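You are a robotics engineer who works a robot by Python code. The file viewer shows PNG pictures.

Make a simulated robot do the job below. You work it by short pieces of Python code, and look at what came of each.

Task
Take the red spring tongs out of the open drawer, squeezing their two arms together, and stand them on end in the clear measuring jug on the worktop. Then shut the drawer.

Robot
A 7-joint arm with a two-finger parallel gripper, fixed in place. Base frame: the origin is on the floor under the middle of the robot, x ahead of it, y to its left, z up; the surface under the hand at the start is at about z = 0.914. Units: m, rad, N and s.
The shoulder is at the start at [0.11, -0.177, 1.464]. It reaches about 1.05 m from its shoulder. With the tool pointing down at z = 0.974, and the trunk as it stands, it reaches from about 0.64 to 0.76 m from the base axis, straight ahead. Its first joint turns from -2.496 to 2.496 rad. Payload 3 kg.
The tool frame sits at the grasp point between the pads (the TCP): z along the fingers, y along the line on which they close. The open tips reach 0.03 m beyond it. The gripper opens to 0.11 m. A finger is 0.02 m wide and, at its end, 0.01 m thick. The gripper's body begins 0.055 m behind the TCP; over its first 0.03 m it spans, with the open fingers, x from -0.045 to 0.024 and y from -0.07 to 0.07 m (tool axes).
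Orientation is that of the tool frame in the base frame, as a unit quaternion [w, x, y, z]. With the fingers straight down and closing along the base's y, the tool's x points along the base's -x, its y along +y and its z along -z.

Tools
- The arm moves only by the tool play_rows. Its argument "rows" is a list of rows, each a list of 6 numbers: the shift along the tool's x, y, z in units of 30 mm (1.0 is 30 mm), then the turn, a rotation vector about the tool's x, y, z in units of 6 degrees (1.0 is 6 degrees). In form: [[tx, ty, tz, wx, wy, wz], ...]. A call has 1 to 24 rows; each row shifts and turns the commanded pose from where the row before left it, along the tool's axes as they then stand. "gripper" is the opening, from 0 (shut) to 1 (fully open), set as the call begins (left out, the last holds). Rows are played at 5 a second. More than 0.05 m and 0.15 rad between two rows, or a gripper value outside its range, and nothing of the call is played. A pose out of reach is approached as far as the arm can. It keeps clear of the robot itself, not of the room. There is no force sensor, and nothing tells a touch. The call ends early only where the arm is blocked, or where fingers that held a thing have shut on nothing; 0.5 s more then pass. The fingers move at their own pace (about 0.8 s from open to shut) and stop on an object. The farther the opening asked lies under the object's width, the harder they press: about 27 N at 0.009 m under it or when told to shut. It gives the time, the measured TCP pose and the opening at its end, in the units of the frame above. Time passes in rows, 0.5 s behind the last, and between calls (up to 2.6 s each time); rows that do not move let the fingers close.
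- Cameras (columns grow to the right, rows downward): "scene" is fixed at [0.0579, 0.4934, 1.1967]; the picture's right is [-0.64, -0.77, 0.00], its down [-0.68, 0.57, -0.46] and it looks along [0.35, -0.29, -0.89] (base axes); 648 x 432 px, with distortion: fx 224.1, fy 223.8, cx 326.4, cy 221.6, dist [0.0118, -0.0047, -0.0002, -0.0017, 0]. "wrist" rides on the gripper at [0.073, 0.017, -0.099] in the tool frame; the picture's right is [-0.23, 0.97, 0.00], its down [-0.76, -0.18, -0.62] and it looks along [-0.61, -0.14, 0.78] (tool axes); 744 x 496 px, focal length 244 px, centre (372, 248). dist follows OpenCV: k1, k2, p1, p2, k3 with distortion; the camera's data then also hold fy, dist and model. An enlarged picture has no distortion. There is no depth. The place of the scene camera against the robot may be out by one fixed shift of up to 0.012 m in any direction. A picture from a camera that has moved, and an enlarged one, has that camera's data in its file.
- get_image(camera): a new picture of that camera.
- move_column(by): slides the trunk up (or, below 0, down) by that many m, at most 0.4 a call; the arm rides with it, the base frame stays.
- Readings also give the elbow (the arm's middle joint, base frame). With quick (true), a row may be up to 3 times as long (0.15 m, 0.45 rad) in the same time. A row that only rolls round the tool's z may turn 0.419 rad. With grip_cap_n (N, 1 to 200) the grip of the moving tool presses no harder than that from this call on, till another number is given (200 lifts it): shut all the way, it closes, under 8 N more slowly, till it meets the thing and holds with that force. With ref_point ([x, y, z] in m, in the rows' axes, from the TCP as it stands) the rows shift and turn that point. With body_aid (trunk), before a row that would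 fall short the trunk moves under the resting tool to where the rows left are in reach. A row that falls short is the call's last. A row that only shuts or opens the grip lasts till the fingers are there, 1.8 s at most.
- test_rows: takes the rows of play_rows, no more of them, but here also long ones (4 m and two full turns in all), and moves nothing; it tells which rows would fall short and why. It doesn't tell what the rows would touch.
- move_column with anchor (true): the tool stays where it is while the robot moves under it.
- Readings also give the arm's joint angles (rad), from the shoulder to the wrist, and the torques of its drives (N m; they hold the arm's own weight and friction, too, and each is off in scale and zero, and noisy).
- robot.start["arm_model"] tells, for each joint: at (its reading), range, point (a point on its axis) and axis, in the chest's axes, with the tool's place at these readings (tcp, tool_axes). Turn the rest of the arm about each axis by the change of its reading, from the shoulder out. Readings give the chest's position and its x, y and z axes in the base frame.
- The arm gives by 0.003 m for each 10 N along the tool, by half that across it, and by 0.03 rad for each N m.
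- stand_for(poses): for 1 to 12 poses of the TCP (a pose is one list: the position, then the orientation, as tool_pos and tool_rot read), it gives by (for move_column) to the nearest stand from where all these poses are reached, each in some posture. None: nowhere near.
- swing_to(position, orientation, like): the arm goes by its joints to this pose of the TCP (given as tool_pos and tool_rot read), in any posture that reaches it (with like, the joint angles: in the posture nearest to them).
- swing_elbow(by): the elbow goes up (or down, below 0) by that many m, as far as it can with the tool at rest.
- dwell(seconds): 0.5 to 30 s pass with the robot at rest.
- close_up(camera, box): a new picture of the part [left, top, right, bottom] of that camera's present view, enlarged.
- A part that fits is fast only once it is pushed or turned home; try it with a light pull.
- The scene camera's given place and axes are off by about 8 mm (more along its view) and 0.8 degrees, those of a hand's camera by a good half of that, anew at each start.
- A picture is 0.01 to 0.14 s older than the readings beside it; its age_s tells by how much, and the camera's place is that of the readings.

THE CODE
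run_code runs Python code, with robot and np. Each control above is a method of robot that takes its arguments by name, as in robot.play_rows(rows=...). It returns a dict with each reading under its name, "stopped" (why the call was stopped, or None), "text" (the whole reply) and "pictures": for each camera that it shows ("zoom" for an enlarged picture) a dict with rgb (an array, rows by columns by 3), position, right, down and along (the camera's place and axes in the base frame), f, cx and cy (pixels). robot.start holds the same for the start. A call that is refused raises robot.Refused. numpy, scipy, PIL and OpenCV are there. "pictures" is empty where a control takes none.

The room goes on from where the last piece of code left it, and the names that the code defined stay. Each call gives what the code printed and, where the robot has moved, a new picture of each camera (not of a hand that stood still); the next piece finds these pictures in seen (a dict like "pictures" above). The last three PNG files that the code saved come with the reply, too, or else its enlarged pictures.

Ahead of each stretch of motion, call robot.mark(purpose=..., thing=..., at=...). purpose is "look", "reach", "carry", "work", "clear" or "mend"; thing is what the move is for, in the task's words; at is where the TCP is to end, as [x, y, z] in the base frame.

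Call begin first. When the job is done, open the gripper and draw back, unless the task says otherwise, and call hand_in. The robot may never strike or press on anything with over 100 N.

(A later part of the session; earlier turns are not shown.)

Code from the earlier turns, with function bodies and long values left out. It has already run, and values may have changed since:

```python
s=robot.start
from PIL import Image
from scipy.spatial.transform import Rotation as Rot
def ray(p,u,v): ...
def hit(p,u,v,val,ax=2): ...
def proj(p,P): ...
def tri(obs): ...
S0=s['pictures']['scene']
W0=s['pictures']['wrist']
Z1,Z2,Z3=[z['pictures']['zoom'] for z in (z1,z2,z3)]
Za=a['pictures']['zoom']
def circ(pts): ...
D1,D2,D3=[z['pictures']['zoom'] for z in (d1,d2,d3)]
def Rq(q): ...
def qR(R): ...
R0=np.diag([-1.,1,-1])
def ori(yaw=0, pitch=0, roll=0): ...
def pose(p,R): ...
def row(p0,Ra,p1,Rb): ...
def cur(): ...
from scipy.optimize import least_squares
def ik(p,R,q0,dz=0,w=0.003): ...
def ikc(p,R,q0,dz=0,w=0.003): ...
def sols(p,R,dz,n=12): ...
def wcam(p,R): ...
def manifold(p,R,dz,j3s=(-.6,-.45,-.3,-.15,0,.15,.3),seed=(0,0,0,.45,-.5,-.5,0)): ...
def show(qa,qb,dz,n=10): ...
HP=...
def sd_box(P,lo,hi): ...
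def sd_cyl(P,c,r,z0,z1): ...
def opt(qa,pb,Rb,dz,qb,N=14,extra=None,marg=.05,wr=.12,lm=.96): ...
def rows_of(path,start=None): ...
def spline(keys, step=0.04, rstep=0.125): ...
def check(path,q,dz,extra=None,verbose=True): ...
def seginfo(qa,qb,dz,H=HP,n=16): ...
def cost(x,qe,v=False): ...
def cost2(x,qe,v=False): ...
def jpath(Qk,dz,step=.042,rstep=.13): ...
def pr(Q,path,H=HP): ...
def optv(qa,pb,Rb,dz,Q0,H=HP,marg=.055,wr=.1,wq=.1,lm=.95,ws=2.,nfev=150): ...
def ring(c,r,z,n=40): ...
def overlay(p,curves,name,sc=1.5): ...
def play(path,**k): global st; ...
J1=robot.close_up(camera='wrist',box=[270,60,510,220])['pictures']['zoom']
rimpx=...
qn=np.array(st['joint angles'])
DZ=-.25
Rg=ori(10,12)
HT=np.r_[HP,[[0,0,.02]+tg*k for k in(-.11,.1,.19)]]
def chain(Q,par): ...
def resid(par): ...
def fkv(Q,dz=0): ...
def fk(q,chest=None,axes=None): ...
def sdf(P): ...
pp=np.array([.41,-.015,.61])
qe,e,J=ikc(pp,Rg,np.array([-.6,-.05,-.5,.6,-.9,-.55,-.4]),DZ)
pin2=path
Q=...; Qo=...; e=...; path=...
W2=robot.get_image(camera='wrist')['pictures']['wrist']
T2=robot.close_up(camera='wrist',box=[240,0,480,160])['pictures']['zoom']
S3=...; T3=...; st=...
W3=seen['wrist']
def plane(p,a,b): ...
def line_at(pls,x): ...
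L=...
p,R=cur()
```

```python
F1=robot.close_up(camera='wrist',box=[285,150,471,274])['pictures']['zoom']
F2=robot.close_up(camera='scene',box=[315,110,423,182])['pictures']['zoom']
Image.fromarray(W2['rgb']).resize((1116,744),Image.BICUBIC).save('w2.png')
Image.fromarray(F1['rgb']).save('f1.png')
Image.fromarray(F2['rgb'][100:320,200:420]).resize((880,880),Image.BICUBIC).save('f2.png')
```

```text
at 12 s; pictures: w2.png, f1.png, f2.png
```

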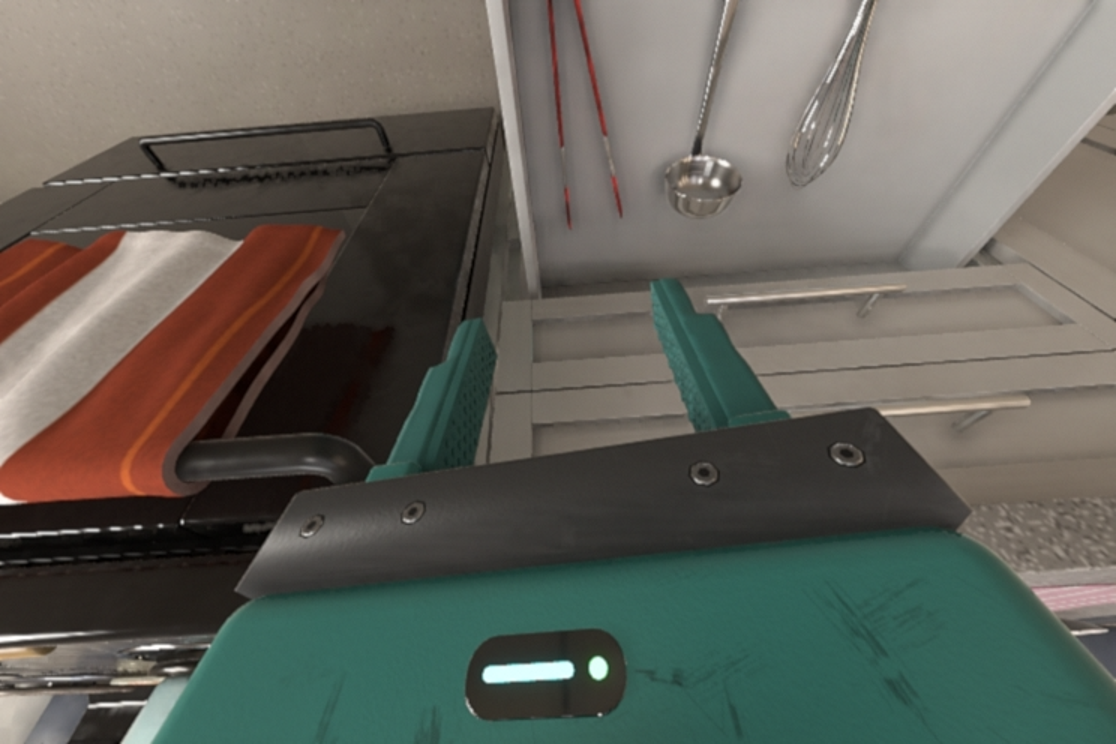

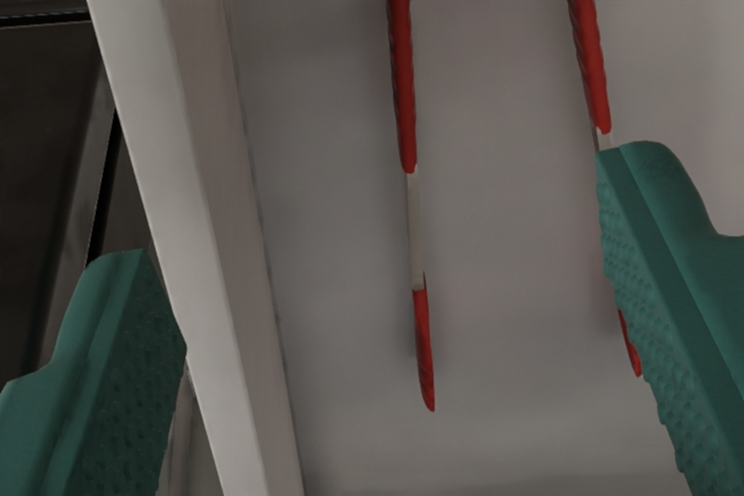

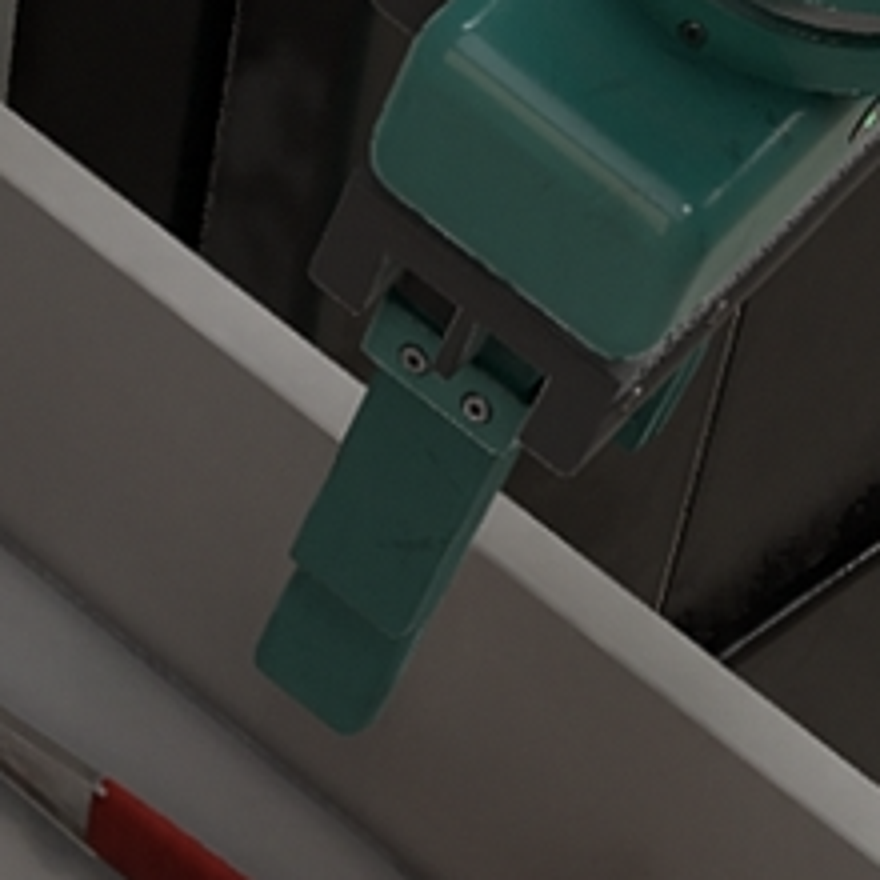

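```python
def corr(p,x):
    sc=abs(p['position'][1]-.4934)<1e-4 and abs(p['position'][0]-.0579)<1e-4
    d=x[:6] if sc else x[6:12];M=np.c_[p['right'],p['down'],p['along']];M2=M@Rot.from_rotvec(d[3:]).as_matrix()
    q=dict(p);q.update(position=p['position']+M@d[:3],right=M2[:,0],down=M2[:,1],along=M2[:,2]);return q
p3,R3=cur()
known=[(F1,598,151,[.01,.0331,.03]),(F1,144,250,[.01,-.0331,.03]),(F1,187,345,[-.01,-.0331,.03]),(F2,262.5,267,[-.01,.042,.029]),(F2,287.5,286.3,[.01,.042,.029]),(F2,358.8,213,[.01,-.0331,.03])]
known=[(c,u,v,p3+R3@P) for c,u,v,P in known]
p_,R_=np.array(s['tool_pos']),Rq(s['tool_rot'])
known+=[(W0,473.5,179.5,p_+R_@[.01,.055,.03]),(W0,288.5,220,p_+R_@[.01,-.055,.03])]
feats=dict(rgrip=[(Z1,285,211),(T2,417,305),(F1,411,172)],lgrip=[(Z1,246,249),(T2,508,283),(F1,604,133)],rneck=[(Z1,243,185),(T2,426,390),(F1,419,290)],lneck=[(Z1,195,225),(T2,525,365)],
 h2r=[(D2,160,326),(W2,472,201.3)],h2l=[(Z3,172,110),(W2,603.3,192.7)],h1l=[(Z2,236,430),(W2,686,267.3)],d2r=[(D2,360,238),(W2,334.7,200.7)],d2l=[(Z3,61,190),(W2,684.7,176)],
 towel=[(J1,447,107),(Z2,53,57)],rail=[(W3,582,272),(F2,341.8,219)],screw=[(W3,564,302),(F2,359.5,198)],otowel=[(S0,393,106),(W2,230,154),(W3,114,343)])
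names=list(feats);X0=np.concatenate([tri(feats[n])[0] for n in names])
def rres(c,u,v,P,x):
    o,d=ray(corr(c,x),u,v);e=P-o;dist=np.linalg.norm(e);return np.cross(d,e)/np.hypot(.0006,dist*1.0/c['f'])
SIG=np.r_[.005,.005,.008,[.009]*3,.003,.003,.0045,[.005]*3]
def ba(z):
    x=z[:12];r=[x/SIG]
    for c,u,v,P in known: r.append(rres(c,u,v,P,x)*.7)
    for i,n in enumerate(names):
        for c,u,v in feats[n]: r.append(rres(c,u,v,z[12+3*i:15+3*i],x))
    r.append([(z[12+3*names.index('towel')+2]-.916)/.003])
    return np.concatenate(r)
r=least_squares(ba,np.r_[np.zeros(12),X0],loss='soft_l1',x_scale=.01);XC=r.x[:12];print(XC,r.cost,np.abs(r.fun).max())
sd=np.sqrt(np.diag(np.linalg.inv(r.jac.T@r.jac)))
for i,n in enumerate(names): print(n,r.x[12+3*i:15+3*i],sd[12+3*i:15+3*i])
C=lambda p:corr(p,XC)
Z1c,T3c,T2c=C(Z1),C(T3),C(T2)
L=dict(wall_in=[plane(Z1c,(190,10),(640,372)),plane(T3c,(216,0),(318,490))],
 wall_out=[plane(Z1c,(200,8),(647,357)),plane(T3c,(158,0),(282,450))],
 floor=[plane(Z1c,(153,68),(586,420)),plane(T3c,(263,0),(341,490))],
 rtop=[plane(Z1c,(285,211),(431,321)),plane(T3c,(381,0),(403,377))],
 ltop=[plane(Z1c,(246,249),(416,334)),plane(T3c,(449,0),(504,357))])
for k,v in L.items(): print(k,line_at(v,.36),line_at(v,.42),line_at(v,.5))
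print('tips',tri([(Z1c,191,148),(T2c,434,474),(C(F1),432,410)]),tri([(Z1c,136,197),(T2c,540,450),(C(F1),639,377)]))
print('hinge top',hit(Z1c,444,337,.505),'ring',hit(Z1c,467,362,.49))
yy=line_at(L['ltop'],.405)[1];print('left arm edges',hit(Z1c,326,309,yy+.002,1),hit(Z1c,331,291,yy,1))
for n in('rail','screw'): print(n,R3.T@(r.x[12+3*names.index(n):15+3*names.index(n)]-p3))
```

```text
[ 0.006   0.0049 -0.0035 -0.0013  0.0018  0.0119 -0.0041 -0.0017 -0.0001
 -0.0028 -0.0054 -0.0006] 13.313862763465236 1.3789987414303666
rgrip [ 0.4743 -0.008   0.4962] [0.0016 0.0009 0.0021]
lgrip [0.4672 0.0393 0.4956] [0.0015 0.0009 0.0019]
rneck [ 0.5198 -0.0054  0.4915] [0.0019 0.001  0.0021]
lneck [0.51   0.0517 0.4942] [0.0019 0.0013 0.0026]
h2r [0.57   0.1281 0.6538] [0.0025 0.0018 0.0026]
h2l [0.5726 0.3269 0.6548] [0.0035 0.0026 0.0033]
h1l [0.5698 0.3259 0.7981] [0.0034 0.0026 0.0027]
d2r [ 0.6123 -0.0926  0.5828] [0.0038 0.0031 0.0041]
d2l [0.6132 0.5476 0.5812] [0.0053 0.0035 0.005 ]
towel [0.8648 0.2634 0.9134] [0.0043 0.0026 0.0028]
rail [0.373  0.0261 0.6619] [0.0012 0.0012 0.0013]
screw [0.3716 0.0162 0.6705] [0.0012 0.0012 0.0013]
otowel [ 0.4826 -0.2086  0.6283] [0.0025 0.0025 0.0022]
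wall_in [ 0.36   -0.0495  0.5531] [ 0.42   -0.0496  0.5537] [ 0.5    -0.0499  0.5545]
wall_out [ 0.36   -0.0609  0.5524] [ 0.42   -0.0609  0.5523] [ 0.5    -0.0609  0.5522]
floor [ 0.36   -0.0491  0.4765] [ 0.42   -0.0493  0.4756] [ 0.5    -0.0495  0.4746]
rtop [ 0.36   -0.0132  0.4983] [ 0.42   -0.0108  0.4969] [ 0.5    -0.0076  0.4951]
ltop [0.36   0.0098 0.4975] [0.42   0.0262 0.4965] [0.5    0.0481 0.4951]
tips (array([ 0.5738, -0.0012,  0.4916]), [0.0009070549723468554, 0.001251797878711805, 0.001285011125997555]) (array([0.563 , 0.0651, 0.4921]), [0.0009729831025326265, 0.0013250576111749973, 0.0015829884927729672])
hinge top [ 0.312  -0.0067  0.505 ] ring [ 0.2919 -0.0138  0.49  ]
left arm edges [0.395  0.0241 0.4819] [0.3953 0.0221 0.5006]
rail [ 0.0231  0.0541 -0.0552]
screw [ 0.0244  0.0446 -0.0643]
at 12 s; pictures: none, as the robot has not moved
```

```python
yaw=8.9;tdir=np.array([np.cos(np.radians(yaw)),np.sin(np.radians(yaw)),0])
Rg=Rot.from_rotvec(-tdir*np.radians(2)).as_matrix()@ori(yaw,10)
tipc=np.array([.389,.0028,.4825]);G=tipc-Rg[:,2]*.03;print(G,Rg[:,2])
print('rail corner',G+Rg@[.024,-.054,-.055])
path=[(np.array([.398,-.005,.605]),ori(9.5,11.3)),(np.array([.386,.004,.588]),Rg),(G+[0,.001,.053],Rg),(G+[0,0,.028],Rg)]
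print(robot.test_rows(rows=rows_of(path+[(G,Rg)]))['text'])
robot.mark(purpose='reach',thing='red spring tongs',at=G.tolist())
play(path,gripper=.47)
print('err',cur()[0]-path[-1][0],Rot.from_matrix(cur()[1]@Rg.T).as_rotvec())
T4=robot.close_up(camera='wrist',box=[222,70,522,270])['pictures']['zoom']
S4=robot.close_up(camera='scene',box=[315,130,423,202])['pictures']['zoom']
p,R=cur();g=st['finger_gap']/2
def pad(P,R,sg): return [P+R@[x,sg*y,.03] for x,y in[(-.01,g),(.01,g),(.01,g+.01),(-.01,g+.01),(-.01,g)]]
overlay(C(T4),[pad(G,Rg,1),pad(G,Rg,-1),[line_at(L['rtop'],x) for x in(.36,.47)],[line_at(L['ltop'],x) for x in(.36,.47)],[line_at(L['floor'],x) for x in(.36,.6)]],'a.png',1.3)
overlay(C(S4),[pad(G,Rg,1),pad(G,Rg,-1),pad(p,R,1)],'b.png',1.5)
```

```text
[0.3837 0.003  0.512 ] [ 0.1769 -0.0071 -0.9842]
rail corner [ 0.359  -0.0537  0.5639]
every row is in reach
time_s: 13.0
tool_pos: [0.382, 0.0041, 0.5391]
tool_rot: [0.089, -0.08, 0.993, -0.013]
finger_gap: 0.0522
joint angles: [-0.572, -0.058, -0.508, 0.564, -1.031, -0.529, -0.169]
joint torques: [-0.08, 9.29, -4.11, 1.69, 0.04, 0.18, -0.04]
elbow: [0.121, 0.0097, 0.7798]
joints allow a turn about the tool's z of: [3.142, -4.189]
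trunk travel left (down, up): [-0.521, 0.369]
chest position: [0.0004, -0.0018, 1.1288]
chest axes: [[1.0, 0.0, -0.0004], [0.0, 1.0, 0.0007], [0.0004, -0.0007, 1.0]]
err [-0.0017  0.0011 -0.0009] [-0.0049 -0.0019  0.002 ]
at 13 s; pictures: scene, wrist, a.png, b.png
```

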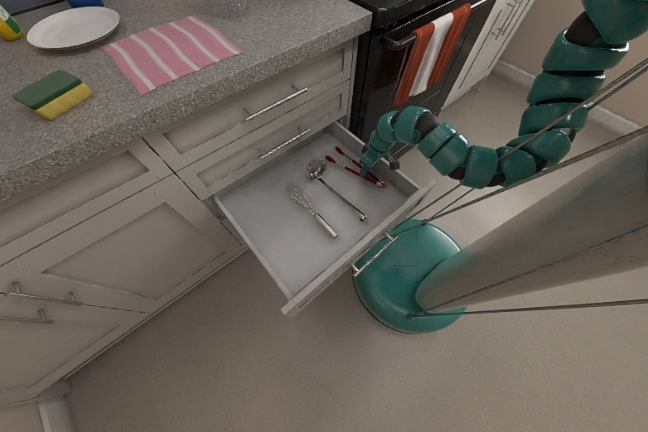

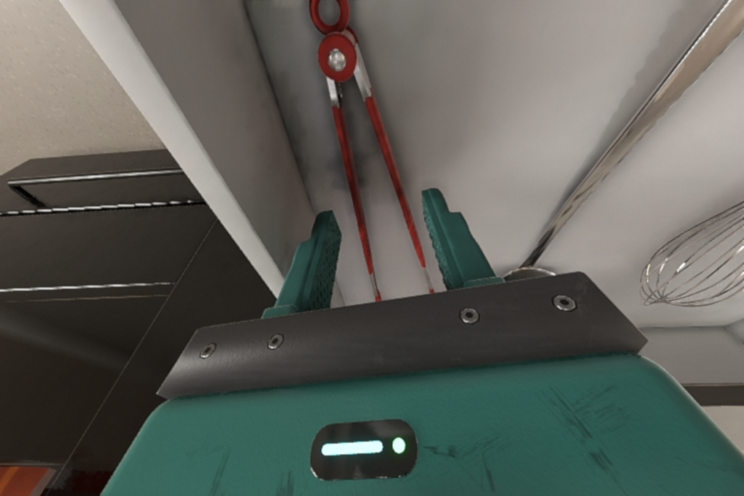

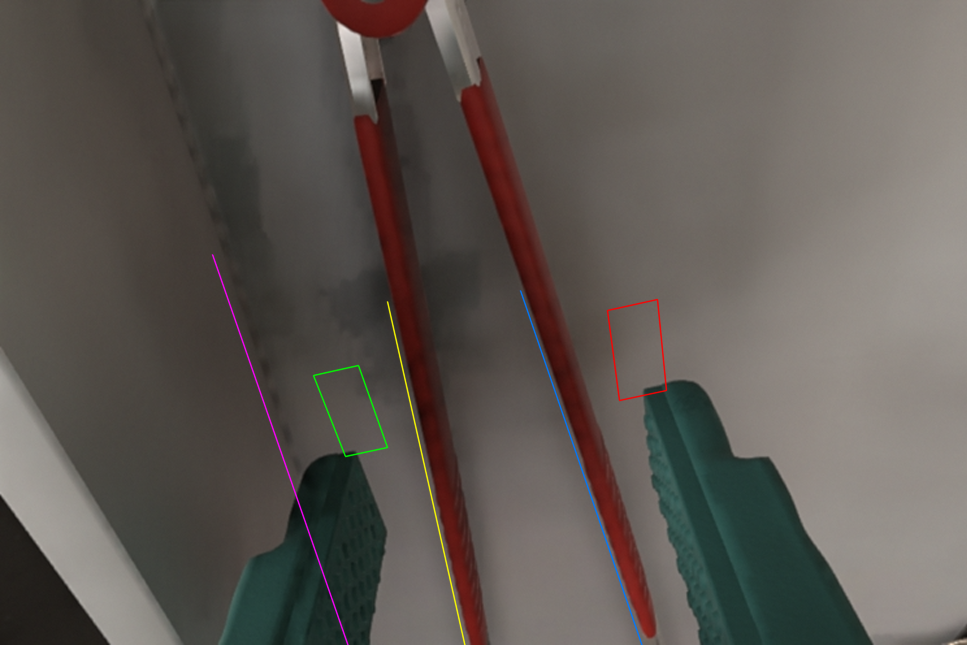

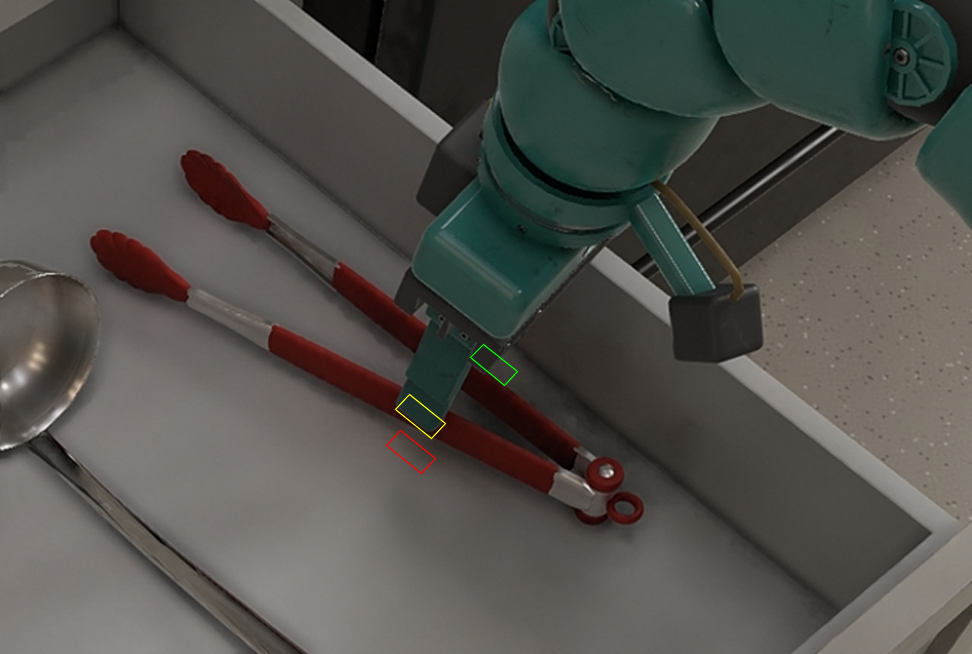

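```python
W4=seen['wrist']
h=tri([(C(W4),337,59.5),(Z1c,444,337)]);g0=tri([(C(T4),470/1.3,88/1.3),(Z1c,416,335)]);print(h,g0)
assert abs(g0[0][2]-.499)<.004
G2=G+[-.0005,.0025,0]
play([(G2+[0,0,.011],Rg),(G2,Rg)])
robot.mark(purpose='work',thing='red spring tongs (squeeze the arms together)',at=G2.tolist())
st=robot.play_rows(rows=[[0]*6],gripper=0);print(st['text'])
T5=robot.close_up(camera='wrist',box=[192,70,552,310])['pictures']['zoom']
S5=robot.close_up(camera='scene',box=[315,130,423,202])['pictures']['zoom']
```

```text
(array([ 0.3122, -0.0069,  0.5048]), [0.00012263755900555047, 0.0001226375590056509]) (array([0.3277, 0.0039, 0.5005]), [0.00011091069822811014, 0.00011091069822809644])
time_s: 13.8
tool_pos: [0.3863, 0.0071, 0.5135]
tool_rot: [0.089, -0.079, 0.993, -0.012]
finger_gap: 0.0522
joint angles: [-0.464, -0.066, -0.492, 0.529, -0.979, -0.501, -0.147]
joint torques: [-0.42, 9.49, -5.24, 1.49, 0.01, 0.15, -0.03]
elbow: [0.1271, 0.0089, 0.7672]
joints allow a turn about the tool's z of: [3.142, -4.189]
trunk travel left (down, up): [-0.521, 0.369]
chest position: [0.0004, -0.0018, 1.1288]
chest axes: [[1.0, 0.0, -0.0005], [0.0, 1.0, 0.0007], [0.0005, -0.0007, 1.0]]
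time_s: 15.7
tool_pos: [0.3866, 0.0076, 0.5142]
tool_rot: [0.087, -0.08, 0.993, -0.009]
finger_gap: 0.0124
joint angles: [-0.466, -0.066, -0.494, 0.532, -0.974, -0.504, -0.154]
joint torques: [-0.6, 6.41, -5.36, 0.07, 0.08, -0.38, 0.03]
elbow: [0.1276, 0.007, 0.7656]
joints allow a turn about the tool's z of: [3.142, -4.189]
trunk travel left (down, up): [-0.521, 0.369]
chest position: [0.0005, -0.0018, 1.1288]
chest axes: [[1.0, 0.0, -0.0005], [0.0, 1.0, 0.0007], [0.0005, -0.0007, 1.0]]
at 16 s; pictures: scene, wrist, 066_zoom.png, 067_zoom.png
```

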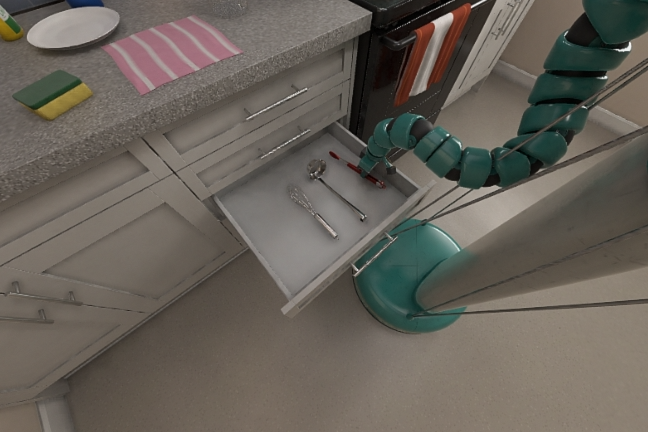

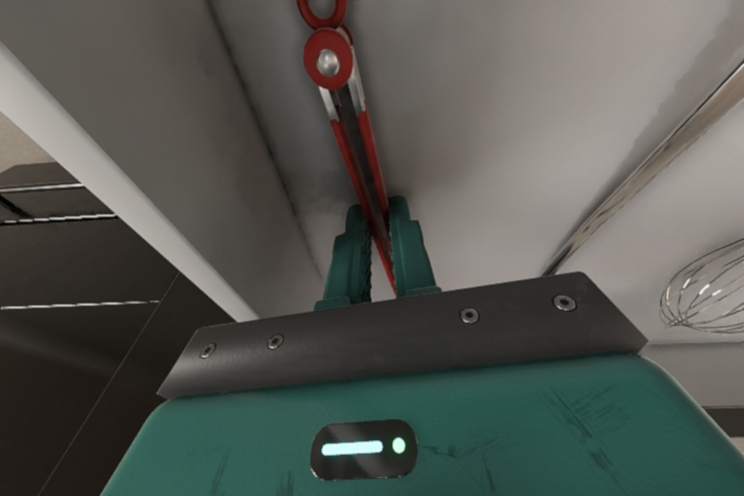

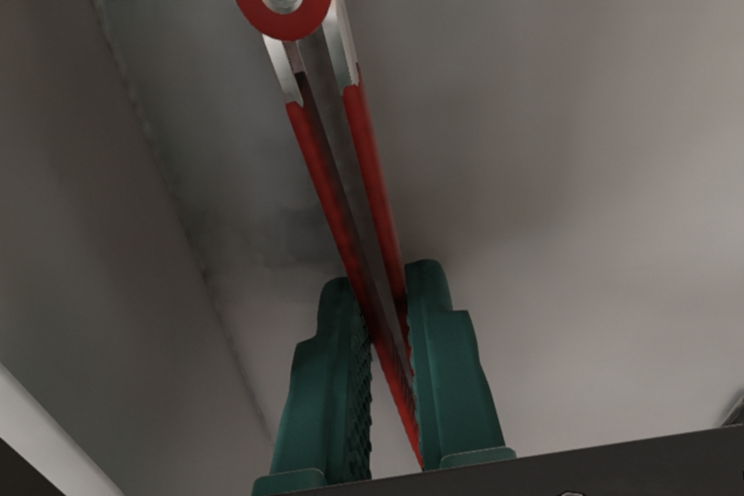

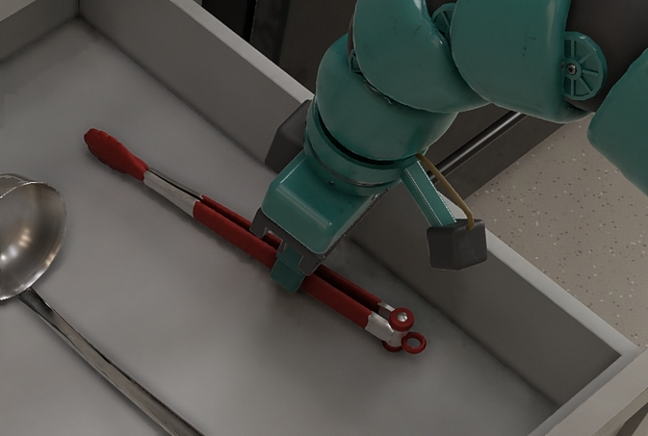

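```python
pg,Rgm=cur();qg=np.array(st['joint angles'])
tipw=hit(C(S5),84,131,.49);print('tip',tipw)
hw=tri([(C(seen['wrist']),328,62),(C(S5),402,318)]);print(hw)
TIP=Rgm.T@(tipw-pg);HIN=Rgm.T@(np.r_[hw[0][:2],.49]-pg);print(TIP,HIN);tg=(TIP-HIN)/np.linalg.norm(TIP-HIN)
J1c,Zac=C(J1),C(Za)
print(circ(np.array([hit(Zac,u,v,.914) for u,v in [(131,75),(145,96),(180,106),(230,109),(280,103),(325,87),(350,63)]])),circ(np.array([hit(J1c,u,v,.914) for u,v in [(185,160),(192,122),(215,88),(250,60),(300,37)]])))
for h in (1.055,1.06): print(h,circ(np.array([hit(J1c,u,v,h) for u,v in rimpx])))
print('counter',hit(C(D1),493,77,.914),hit(C(Z2),0,350,.914))
JC=np.array([.829,.170])
def sdf(P):
    return np.min([sd_box(P,[.56,-2,.87],[2,2,.92]),sd_box(P,[.61,-2,0],[2,2,.9]),sd_box(P,[.562,.12,.64],[2,.335,.9]),sd_box(P,[.47,-.9,.6],[2,-.13,.86]),sd_box(P,[.53,-.9,0],[2,-.105,.93]),sd_cyl(P,[.825,-.055],.055,.9,1.21),sd_cyl(P,[.72,-.23],.13,.9,1.06),sd_cyl(P,JC,.06,.9,1.06),sd_box(P,[.73,.16,.9],[.8,.2,1.05]),sd_box(P,[.16,-.1,.4],[.65,.55,.53]),sd_box(P,[.16,-.1,.4],[.19,.55,.585]),sd_cyl(P,[0,0],.03,0,2)],0)
HT=np.r_[HP[2:],[HIN-tg*.025,[0,0,.03]],[TIP-tg*k for k in(0,.05,.1)]]
pl=np.array([.378,.018,.59]);Rl=Rot.from_euler('z',4,degrees=True).as_matrix()@Rgm
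ql,e,J=ikc(pl,Rl,qg,DZ);print(ql,e)
Rj=ori(10,76,180);pj=np.r_[JC+[-.012,-.002],1.095]-Rj@TIP;print(pj,Rj@tg)
qj,e,J=ikc(pj,Rj,np.array([.07,.54,-.47,.16,-.63,-.43,-2.56]),DZ);print(qj,e)
Qo,c=optv(ql,pj,Rj,DZ,np.linspace(ql,qj,25)[1:],H=HT,marg=.05,nfev=400,lm=.97);print(c)
Qc,pc=jpath(np.r_[[ql],Qo],DZ,.045,.135);pr(Qc,pc,HT)
print([ (P+Rr@TIP).round(2).tolist() for P,Rr in pc])
```

```text
tip [0.5733 0.0361 0.49  ]
(array([ 0.3121, -0.0053,  0.5029]), [0.0007412352635812592, 0.0007412352635811659])
[-0.1819 -0.0005  0.0562] [ 0.0787 -0.0002  0.0109]
(array([0.8273, 0.1749]), np.float64(0.050601170004764204)) (array([0.8305, 0.1697]), np.float64(0.04694534030940562))
1.055 (array([0.8357, 0.1715]), np.float64(0.05958840114094363))
1.06 (array([0.8158, 0.1654]), np.float64(0.055966079161280345))
counter [ 0.562  -0.1047  0.914 ] [0.5602 0.4389 0.914 ]
[-0.7589 -0.0273 -0.4881  0.6133 -1.0915 -0.5951 -0.2319] 8.988107905763998e-05
[0.8067 0.1657 1.2851] [-0.0711 -0.0116 -0.9974]
[-0.1042  0.5647 -0.3441  0.2396 -0.575  -0.4752 -2.7887] 5.232805327804196e-05
0.03772687852832319
[0.38  0.019 0.59 ] z [ 0.22 -0.02 -0.98] y [-0.33  0.94 -0.09] q [-0.81 -0.03 -0.42  0.61 -1.02 -0.61 -0.25] cl 0.031 jug [452. 726.] [ 486. 1148.]
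[0.384 0.02  0.593] z [ 0.26 -0.04 -0.96] y [-0.43  0.89 -0.16] q [-0.86 -0.04 -0.35  0.62 -0.95 -0.62 -0.28] cl 0.034 jug [388. 684.] [ 376. 1021.]
[0.389 0.021 0.597] z [ 0.31 -0.07 -0.95] y [-0.52  0.82 -0.23] q [-0.91 -0.04 -0.29  0.62 -0.9  -0.63 -0.3 ] cl 0.037 jug [334. 643.] [292. 920.]
[0.394 0.023 0.602] z [ 0.37 -0.08 -0.93] y [-0.59  0.75 -0.3 ] q [-0.95 -0.05 -0.22  0.62 -0.84 -0.64 -0.33] cl 0.043 jug [287. 602.] [224. 836.]
[0.4   0.025 0.609] z [ 0.42 -0.1  -0.9 ] y [-0.65  0.66 -0.38] q [-1.   -0.05 -0.16  0.62 -0.79 -0.65 -0.35] cl 0.048 jug [247. 562.] [168. 761.]
[0.404 0.029 0.615] z [ 0.48 -0.1  -0.87] y [-0.69  0.56 -0.45] q [-1.03 -0.06 -0.1   0.62 -0.74 -0.66 -0.38] cl 0.05 jug [210. 525.] [116. 700.]
[0.41  0.033 0.625] z [ 0.54 -0.1  -0.84] y [-0.72  0.46 -0.52] q [-1.07 -0.06 -0.04  0.62 -0.7  -0.66 -0.4 ] cl 0.051 jug [181. 482.] [ 76. 633.]
[0.419 0.042 0.641] z [ 0.61 -0.09 -0.79] y [-0.72  0.36 -0.59] q [-1.11 -0.06  0.01  0.62 -0.67 -0.66 -0.44] cl 0.049 jug [165. 432.] [ 56. 556.]
[0.426 0.051 0.659] z [ 0.67 -0.08 -0.74] y [-0.7   0.26 -0.66] q [-1.14 -0.06  0.05  0.63 -0.66 -0.66 -0.48] cl 0.053 jug [154. 382.] [ 41. 485.]
[0.436 0.064 0.685] z [ 0.74 -0.05 -0.68] y [-0.66  0.16 -0.73] q [-1.17 -0.06  0.09  0.63 -0.68 -0.66 -0.55] cl 0.058 jug [154. 329.] [ 40. 411.]
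[0.446 0.083 0.722] z [ 0.8  -0.03 -0.61] y [-0.6   0.07 -0.79] q [-1.2  -0.04  0.11  0.63 -0.72 -0.66 -0.66] cl 0.059 jug [167. 276.] [ 54. 339.]
[0.455 0.101 0.761] z [ 0.84 -0.01 -0.55] y [-0.55  0.01 -0.84] q [-1.23 -0.02  0.12  0.63 -0.78 -0.66 -0.78] cl 0.058 jug [186. 232.] [ 75. 283.]
[0.462 0.119 0.801] z [ 0.87  0.01 -0.5 ] y [-0.5  -0.04 -0.87] q [-1.25  0.01  0.11  0.63 -0.84 -0.66 -0.92] cl 0.057 jug [209. 197.] [ 98. 238.]
[0.468 0.135 0.842] z [ 0.89  0.04 -0.46] y [-0.45 -0.08 -0.89] q [-1.26  0.04  0.11  0.63 -0.89 -0.66 -1.06] cl 0.056 jug [232. 166.] [122. 199.]
[0.475 0.149 0.883] z [ 0.9   0.06 -0.43] y [-0.42 -0.12 -0.9 ] q [-1.26  0.08  0.09  0.63 -0.92 -0.66 -1.2 ] cl 0.056 jug [258. 138.] [146. 165.]
[0.483 0.162 0.925] z [ 0.91  0.1  -0.4 ] y [-0.38 -0.16 -0.91] q [-1.25  0.11  0.08  0.63 -0.94 -0.65 -1.35] cl 0.05 jug [285. 111.] [172. 133.]
[0.495 0.171 0.967] z [ 0.92  0.14 -0.37] y [-0.34 -0.19 -0.92] q [-1.22  0.15  0.06  0.63 -0.93 -0.65 -1.49] cl 0.049 jug [317.  87.] [202. 104.]
[0.514 0.177 1.006] z [ 0.93  0.17 -0.34] y [-0.3  -0.23 -0.93] q [-1.17  0.19  0.04  0.62 -0.91 -0.64 -1.63] cl 0.051 jug [355.  73.] [237.  83.]
[0.539 0.18  1.043] z [ 0.94  0.17 -0.31] y [-0.25 -0.3  -0.92] q [-1.12  0.22  0.02  0.61 -0.89 -0.63 -1.76] cl 0.063 jug [396.  75.] [278.  73.]
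[0.565 0.181 1.078] z [ 0.95  0.16 -0.28] y [-0.2  -0.38 -0.9 ] q [-1.05  0.26  0.01  0.59 -0.86 -0.61 -1.89] cl 0.083 jug [436.  88.] [321.  75.]
[0.593 0.181 1.113] z [ 0.96  0.16 -0.25] y [-0.15 -0.46 -0.87] q [-0.99  0.29 -0.01  0.56 -0.83 -0.6  -2.01] cl 0.103 jug [472. 112.] [363.  87.]
[0.622 0.18  1.146] z [ 0.96  0.16 -0.22] y [-0.1  -0.55 -0.83] q [-0.92  0.33 -0.02  0.53 -0.8  -0.59 -2.12] cl 0.116 jug [502. 144.] [403. 109.]
[0.651 0.179 1.18 ] z [ 0.97  0.16 -0.2 ] y [-0.06 -0.63 -0.77] q [-0.85  0.36 -0.04  0.5  -0.76 -0.57 -2.23] cl 0.107 jug [523. 181.] [437. 139.]
[0.681 0.178 1.212] z [ 0.97  0.16 -0.18] y [-0.01 -0.72 -0.7 ] q [-0.77  0.4  -0.06  0.47 -0.71 -0.56 -2.34] cl 0.104 jug [534. 223.] [463. 178.]
[0.71  0.175 1.243] z [ 0.97  0.17 -0.17] y [ 0.04 -0.8  -0.6 ] q [-0.68  0.43 -0.08  0.43 -0.67 -0.54 -2.45] cl 0.1 jug [532. 265.] [477. 220.]
[0.736 0.173 1.266] z [ 0.97  0.18 -0.16] y [ 0.08 -0.87 -0.49] q [-0.6   0.46 -0.1   0.4  -0.62 -0.52 -2.55] cl 0.079 jug [519. 301.] [477. 258.]
[0.759 0.171 1.282] z [ 0.97  0.18 -0.16] y [ 0.11 -0.92 -0.38] q [-0.53  0.49 -0.12  0.36 -0.58 -0.51 -2.64] cl 0.058 jug [497. 328.] [465. 288.]
[0.778 0.169 1.29 ] z [ 0.97  0.19 -0.18] y [ 0.14 -0.96 -0.25] q [-0.47  0.51 -0.14  0.33 -0.55 -0.5  -2.74] cl 0.047 jug [470. 345.] [447. 309.]
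[0.794 0.167 1.291] z [ 0.96  0.18 -0.21] y [ 0.16 -0.98 -0.13] q [-0.42  0.53 -0.15  0.3  -0.53 -0.49 -2.83] cl 0.042 jug [441. 354.] [424. 322.]
[0.807 0.166 1.286] z [ 0.96  0.17 -0.24] y [ 0.17 -0.98 -0.  ] q [-0.38  0.54 -0.16  0.28 -0.51 -0.49 -2.92] cl 0.036 jug [412. 357.] [400. 328.]
[[0.56, 0.08, 0.57], [0.56, 0.1, 0.58], [0.55, 0.12, 0.58], [0.55, 0.14, 0.59], [0.54, 0.15, 0.6], [0.53, 0.17, 0.6], [0.52, 0.19, 0.61], [0.52, 0.2, 0.62], [0.51, 0.22, 0.64], [0.5, 0.24, 0.66], [0.5, 0.26, 0.7], [0.5, 0.28, 0.73], [0.51, 0.3, 0.77], [0.51, 0.32, 0.81], [0.51, 0.33, 0.84], [0.51, 0.35, 0.88], [0.51, 0.36, 0.92], [0.52, 0.36, 0.96], [0.55, 0.36, 0.98], [0.57, 0.36, 1.0], [0.6, 0.35, 1.02], [0.63, 0.34, 1.04], [0.66, 0.33, 1.06], [0.69, 0.31, 1.08], [0.72, 0.29, 1.09], [0.75, 0.27, 1.1], [0.77, 0.24, 1.11], [0.79, 0.22, 1.11], [0.81, 0.19, 1.1], [0.82, 0.17, 1.1]]
at 16 s; pictures: none, as the robot has not moved
```

```python
up=np.array([0,0,.008])
lift=[(pg+[-.001,.001,.018],Rgm),(pg+[-.004,.005,.048],Rgm),(pl,Rl)]+[(P+up,Rr) for P,Rr in pc[:2]]
tp=lift+pc[3::2];print(len(tp),robot.test_rows(rows=rows_of(tp))['text'])
robot.mark(purpose='carry',thing='red spring tongs',at=[.85,.173,1.11])
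play(lift)
S6=robot.close_up(camera='scene',box=[290,100,425,190])['pictures']['zoom']
p,R=cur();overlay(C(S6),[[p+R@HIN,p+R@TIP]],'a.png')
```

```text
19 every row is in reach
time_s: 17.1
tool_pos: [0.3803, 0.017, 0.599]
tool_rot: [0.121, -0.232, 0.964, -0.052]
finger_gap: 0.0124
joint angles: [-0.852, -0.026, -0.49, 0.616, -1.182, -0.569, -0.415]
joint torques: [-0.04, 13.12, -1.55, 2.62, -0.18, 0.79, 0.07]
elbow: [0.1044, 0.0153, 0.7954]
joints allow a turn about the tool's z of: [3.491, -2.793]
trunk travel left (down, up): [-0.521, 0.369]
chest position: [0.0008, -0.0001, 1.1273]
chest axes: [[1.0, 0.0, -0.0005], [0.0, 1.0, 0.0007], [0.0005, -0.0007, 1.0]]
at 17 s; pictures: scene, wrist, a.png
```

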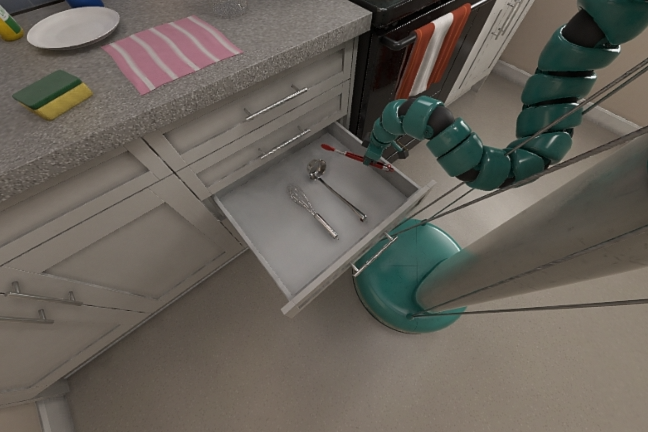

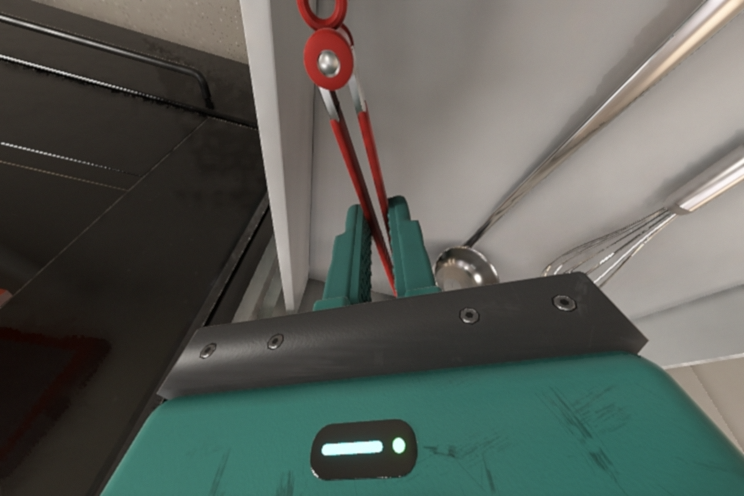

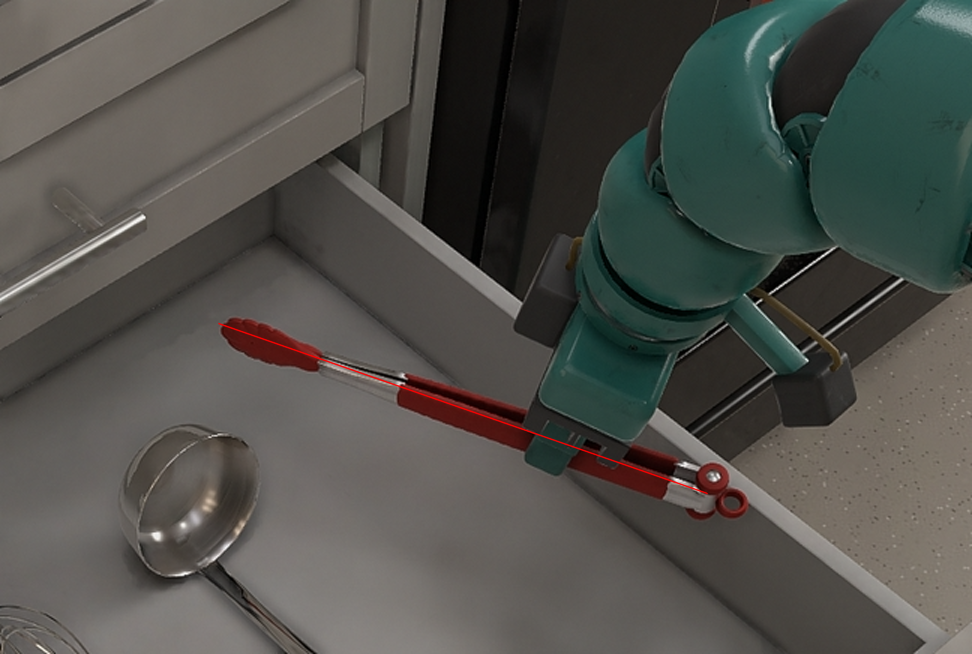

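```python
p6,R6=cur()
seg=[(P+up*max(0,1-i/8),Rr) for i,(P,Rr) in enumerate(pc[2:24])]
print(robot.test_rows(rows=rows_of(seg+[pc[26],pc[-1]]))['text'])
play(seg)
print('err',cur()[0]-seg[-1][0])
J7=robot.close_up(camera='wrist',box=[390,110,630,270])['pictures']['zoom']
overlay(C(J7),[ring(JC,.05,.914),ring(JC,.058,1.057)],'a.png')
```

```text
every row is in reach
time_s: 22.0
tool_pos: [0.6824, 0.1778, 1.2165]
tool_rot: [-0.293, 0.728, -0.234, 0.573]
finger_gap: 0.0124
joint angles: [-0.759, 0.401, -0.086, 0.464, -0.759, -0.548, -2.353]
joint torques: [1.11, 26.24, -0.74, 2.54, 0.04, 1.57, 0.07]
elbow: [0.3809, 0.1301, 1.0534]
joints allow a turn about the tool's z of: [5.411, -0.698]
trunk travel left (down, up): [-0.521, 0.369]
chest position: [0.0027, 0.0006, 1.129]
chest axes: [[1.0, 0.0001, -0.0016], [-0.0001, 1.0, 0.0], [0.0016, 0.0, 1.0]]
err [0.0017 0.0003 0.0041]
at 22 s; pictures: scene, wrist, a.png
```

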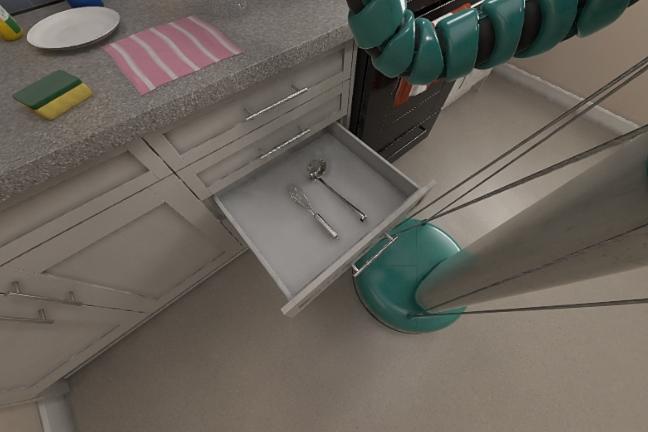

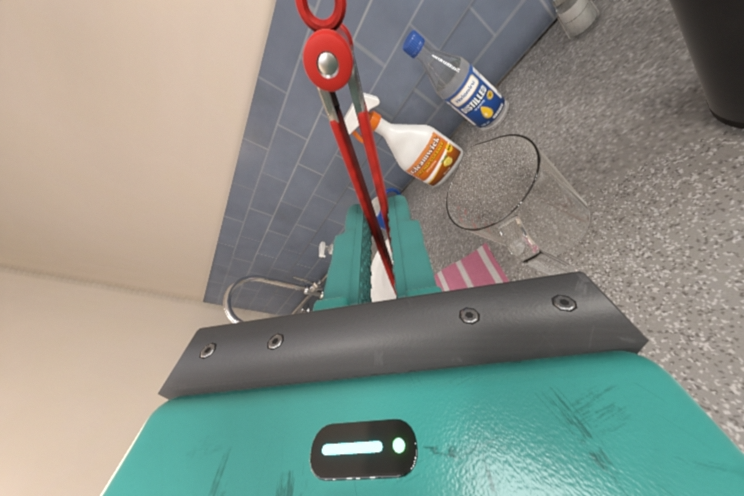

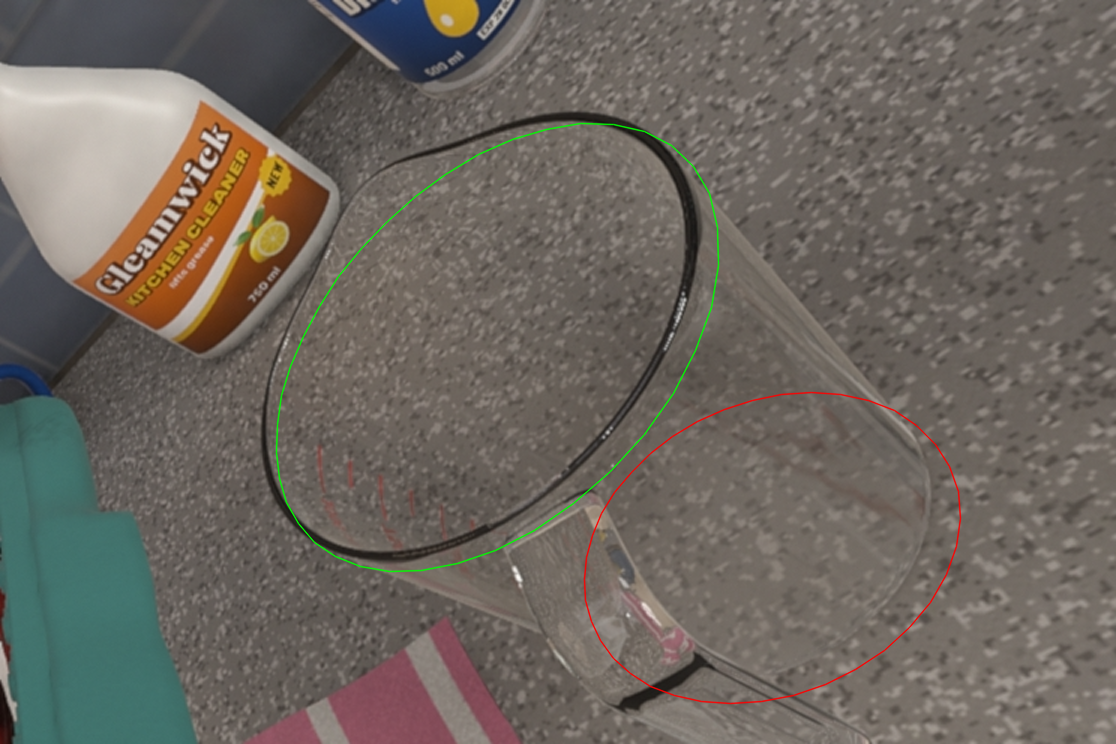

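```python
J7c=C(J7)
rim7=np.array([(500,131),(570,116),(640,132),(683,185),(692,250),(668,345),(610,432),(540,497),(480,532),(400,556),(330,550),(280,500),(264,430),(275,365)])/1.5
def fr(x):
    r=[np.linalg.norm(hit(J7c,u,v,x[2])[:2]-x[:2])-x[3] for u,v in rim7]
    r+=[.5*(np.linalg.norm(hit(J1c,u,v,x[2])[:2]-x[:2])-x[3]) for u,v in rimpx];return r
r=least_squares(fr,[.83,.17,1.057,.057],x_scale=.01);print(r.x,np.abs(r.fun).max());RIM=r.x
print('towel',tri([(J7c,445/1.5,618/1.5),(J1c,447,107),(C(Z2),53,57)]),hit(J7c,445/1.5,618/1.5,.915))
for h in(.914,.92): print('foot',h,circ(np.array([hit(J7c,u/1.5,v/1.5,h) for u,v in [(915,440),(931,490),(922,550),(890,600),(840,645),(790,668)]])))
p,R=cur();print('tip now',p+R@TIP,R@tg, R[:,2])
```

```text
[0.8388 0.1731 1.0541 0.0591] 0.0044959548097865745
towel (array([0.8677, 0.2639, 0.9124]), [0.0017218201866086402, 0.0009009854736916611, 0.001712577787441115]) [0.8678 0.2638 0.915 ]
foot 0.914 (array([0.836 , 0.1713]), np.float64(0.04864898627398936))
foot 0.92 (array([0.8322, 0.1702]), np.float64(0.04784486365356931))
tip now [0.6947 0.3103 1.0803] [-0.0628  0.6951 -0.7162] [ 0.9725  0.1586 -0.1707]
at 22 s; pictures: none, as the robot has not moved
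```

```python
def tp_pose(tip,yaw,pitch,roll):
    Rr=ori(yaw,pitch,roll);return (np.array(tip)-Rr@TIP,Rr)
p,R=cur()
e=Rot.from_matrix(R@R0.T).as_euler('ZYZ',degrees=True);print(e)
z=R[:,2];y0=np.degrees(np.arctan2(z[1],z[0]));p0=np.degrees(np.arccos(-z[2]));M=ori(y0,p0).T@R;r0=np.degrees(np.arctan2(M[1,0],M[0,0]));print(y0,p0,r0)
seg=[tp_pose([.728,.288,1.092],9,80,r0-7.5),tp_pose([.757,.264,1.10],8.5,80,r0-15.2),tp_pose([.782,.239,1.105],8,79.5,r0-23),tp_pose([.803,.215,1.106],7.5,78.7,r0-30.7),tp_pose([.818,.193,1.103],7,77.7,r0-38.3),tp_pose([.828,.177,1.093],6.5,76.5,-179),
     tp_pose([.832,.172,1.07],6,75,-180),tp_pose([.834,.172,1.04],6,73.3,-180),tp_pose([.836,.172,1.008],6,71.5,-180),tp_pose([.838,.172,.976],6,69.7,-180),tp_pose([.839,.172,.95],6,68.2,-180),tp_pose([.839,.172,.932],6,67.3,-180)]
rows=np.array(rows_of(seg));print(np.linalg.norm(rows[:,:3],axis=1)*.03,np.linalg.norm(rows[:,3:],axis=1)*np.radians(6))
t=robot.test_rows(rows=rows.tolist());print(t['text'],seg[-1][0],seg[-1][1]@tg)
if 'every row' in t['text']:
    robot.mark(purpose='carry',thing='red spring tongs',at=(seg[-1][0]-[0,0,.01]).tolist())
    play(seg);p,R=cur();print('tip',p+R@TIP,R@tg)
    S8=robot.close_up(camera='scene',box=[180,0,288,72])['pictures']['zoom']
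    overlay(C(S8),[ring([.835,.172],.05,.914),[p+R@TIP],[[.839,.172,.92]]],'a.png')
```

```text
[-170.7362   80.1688  -44.9015]
9.263761200274145 80.16876061091372 -135.0984609706803
[0.043  0.0348 0.0293 0.023  0.0161 0.0149 0.0243 0.0308 0.033  0.0332
 0.027  0.0185] [0.1302 0.1332 0.1351 0.1337 0.1323 0.0984 0.0315 0.0297 0.0314 0.0314
 0.0262 0.0157]
every row is in reach [0.8573 0.1734 1.1215] [-0.2209 -0.0223 -0.975 ]
time_s: 25.5
tool_pos: [0.8573, 0.1734, 1.1186]
tool_rot: [-0.031, 0.833, 0.043, 0.551]
finger_gap: 0.0124
joint angles: [-0.48, 0.476, -0.08, 0.25, -0.511, -0.445, -2.808]
joint torques: [0.16, 32.11, -0.55, 5.63, -0.61, 1.43, 0.02]
elbow: [0.4924, 0.0702, 1.0739]
joints allow a turn about the tool's z of: [5.934, -0.175]
trunk travel left (down, up): [-0.521, 0.369]
chest position: [0.0027, -0.0005, 1.1295]
chest axes: [[1.0, 0.0, -0.0023], [0.0, 1.0, 0.0001], [0.0023, -0.0001, 1.0]]
tip [0.8379 0.1726 0.9292] [-0.2267 -0.019  -0.9738]
at 26 s; pictures: scene, wrist, a.png
```

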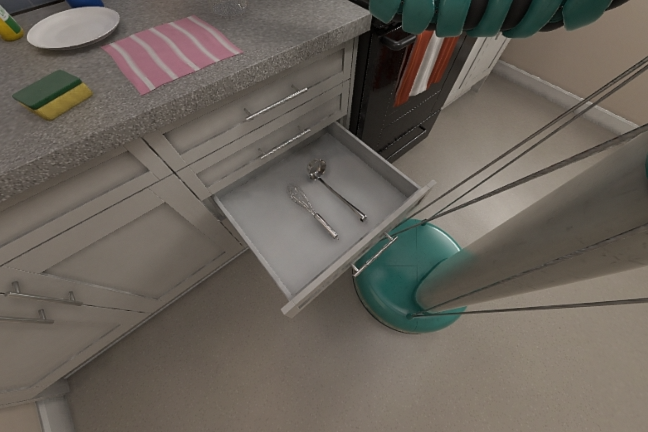

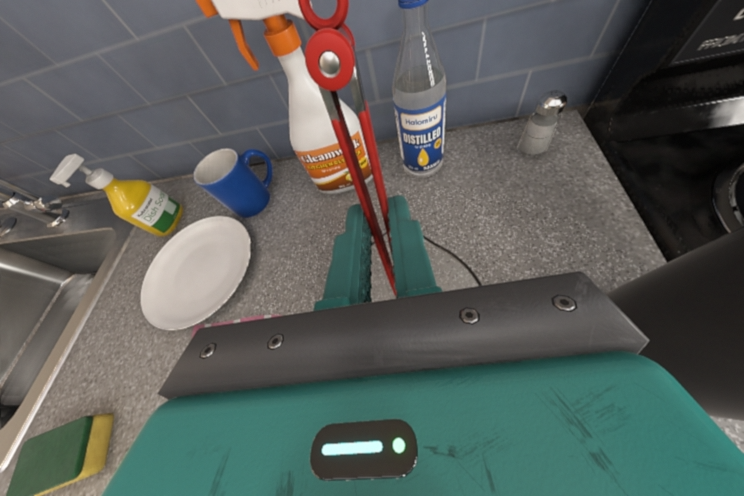

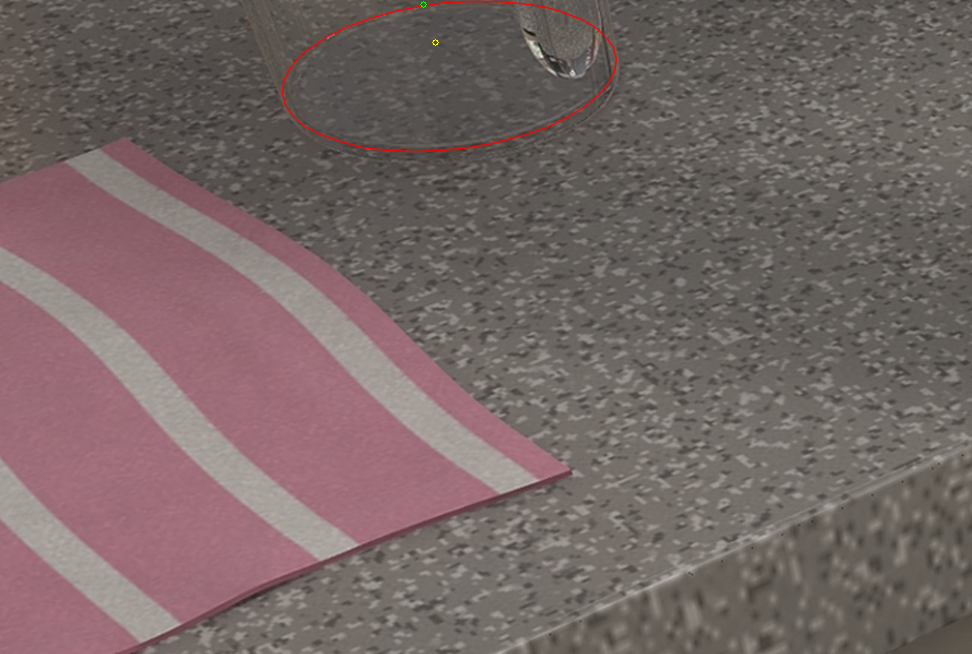

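```python
p,R=cur()
play([(p+[0,0,-.005],R),(p+[0,0,-.009],R)]);p,R=cur();print('tip',p+R@TIP,R@tg)
S8=robot.close_up(camera='scene',box=[200,0,254,36])['pictures']['zoom']
overlay(C(S8),[ring([.835,.172],.05,.914),[p+R@TIP],[[.839,.172,.918]]],'a.png')
W8=robot.close_up(camera='wrist',box=[252,160,522,340])['pictures']['zoom']
overlay(C(W8),[ring(RIM[:2],RIM[3],RIM[2])],'b.png')
```

```text
time_s: 26.3
tool_pos: [0.856, 0.1725, 1.1086]
tool_rot: [-0.03, 0.833, 0.044, 0.551]
finger_gap: 0.0124
joint angles: [-0.48, 0.466, -0.082, 0.258, -0.515, -0.445, -2.81]
joint torques: [0.3, 31.68, -1.17, 5.81, -0.6, 1.42, 0.02]
elbow: [0.4899, 0.0677, 1.0612]
joints allow a turn about the tool's z of: [5.934, -0.175]
trunk travel left (down, up): [-0.521, 0.369]
chest position: [0.0027, -0.0005, 1.1295]
chest axes: [[1.0, 0.0, -0.0023], [0.0, 1.0, 0.0002], [0.0023, -0.0002, 1.0]]
tip [0.8366 0.1712 0.9192] [-0.2266 -0.0218 -0.9737]
at 26 s; pictures: scene, wrist, a.png, b.png
```

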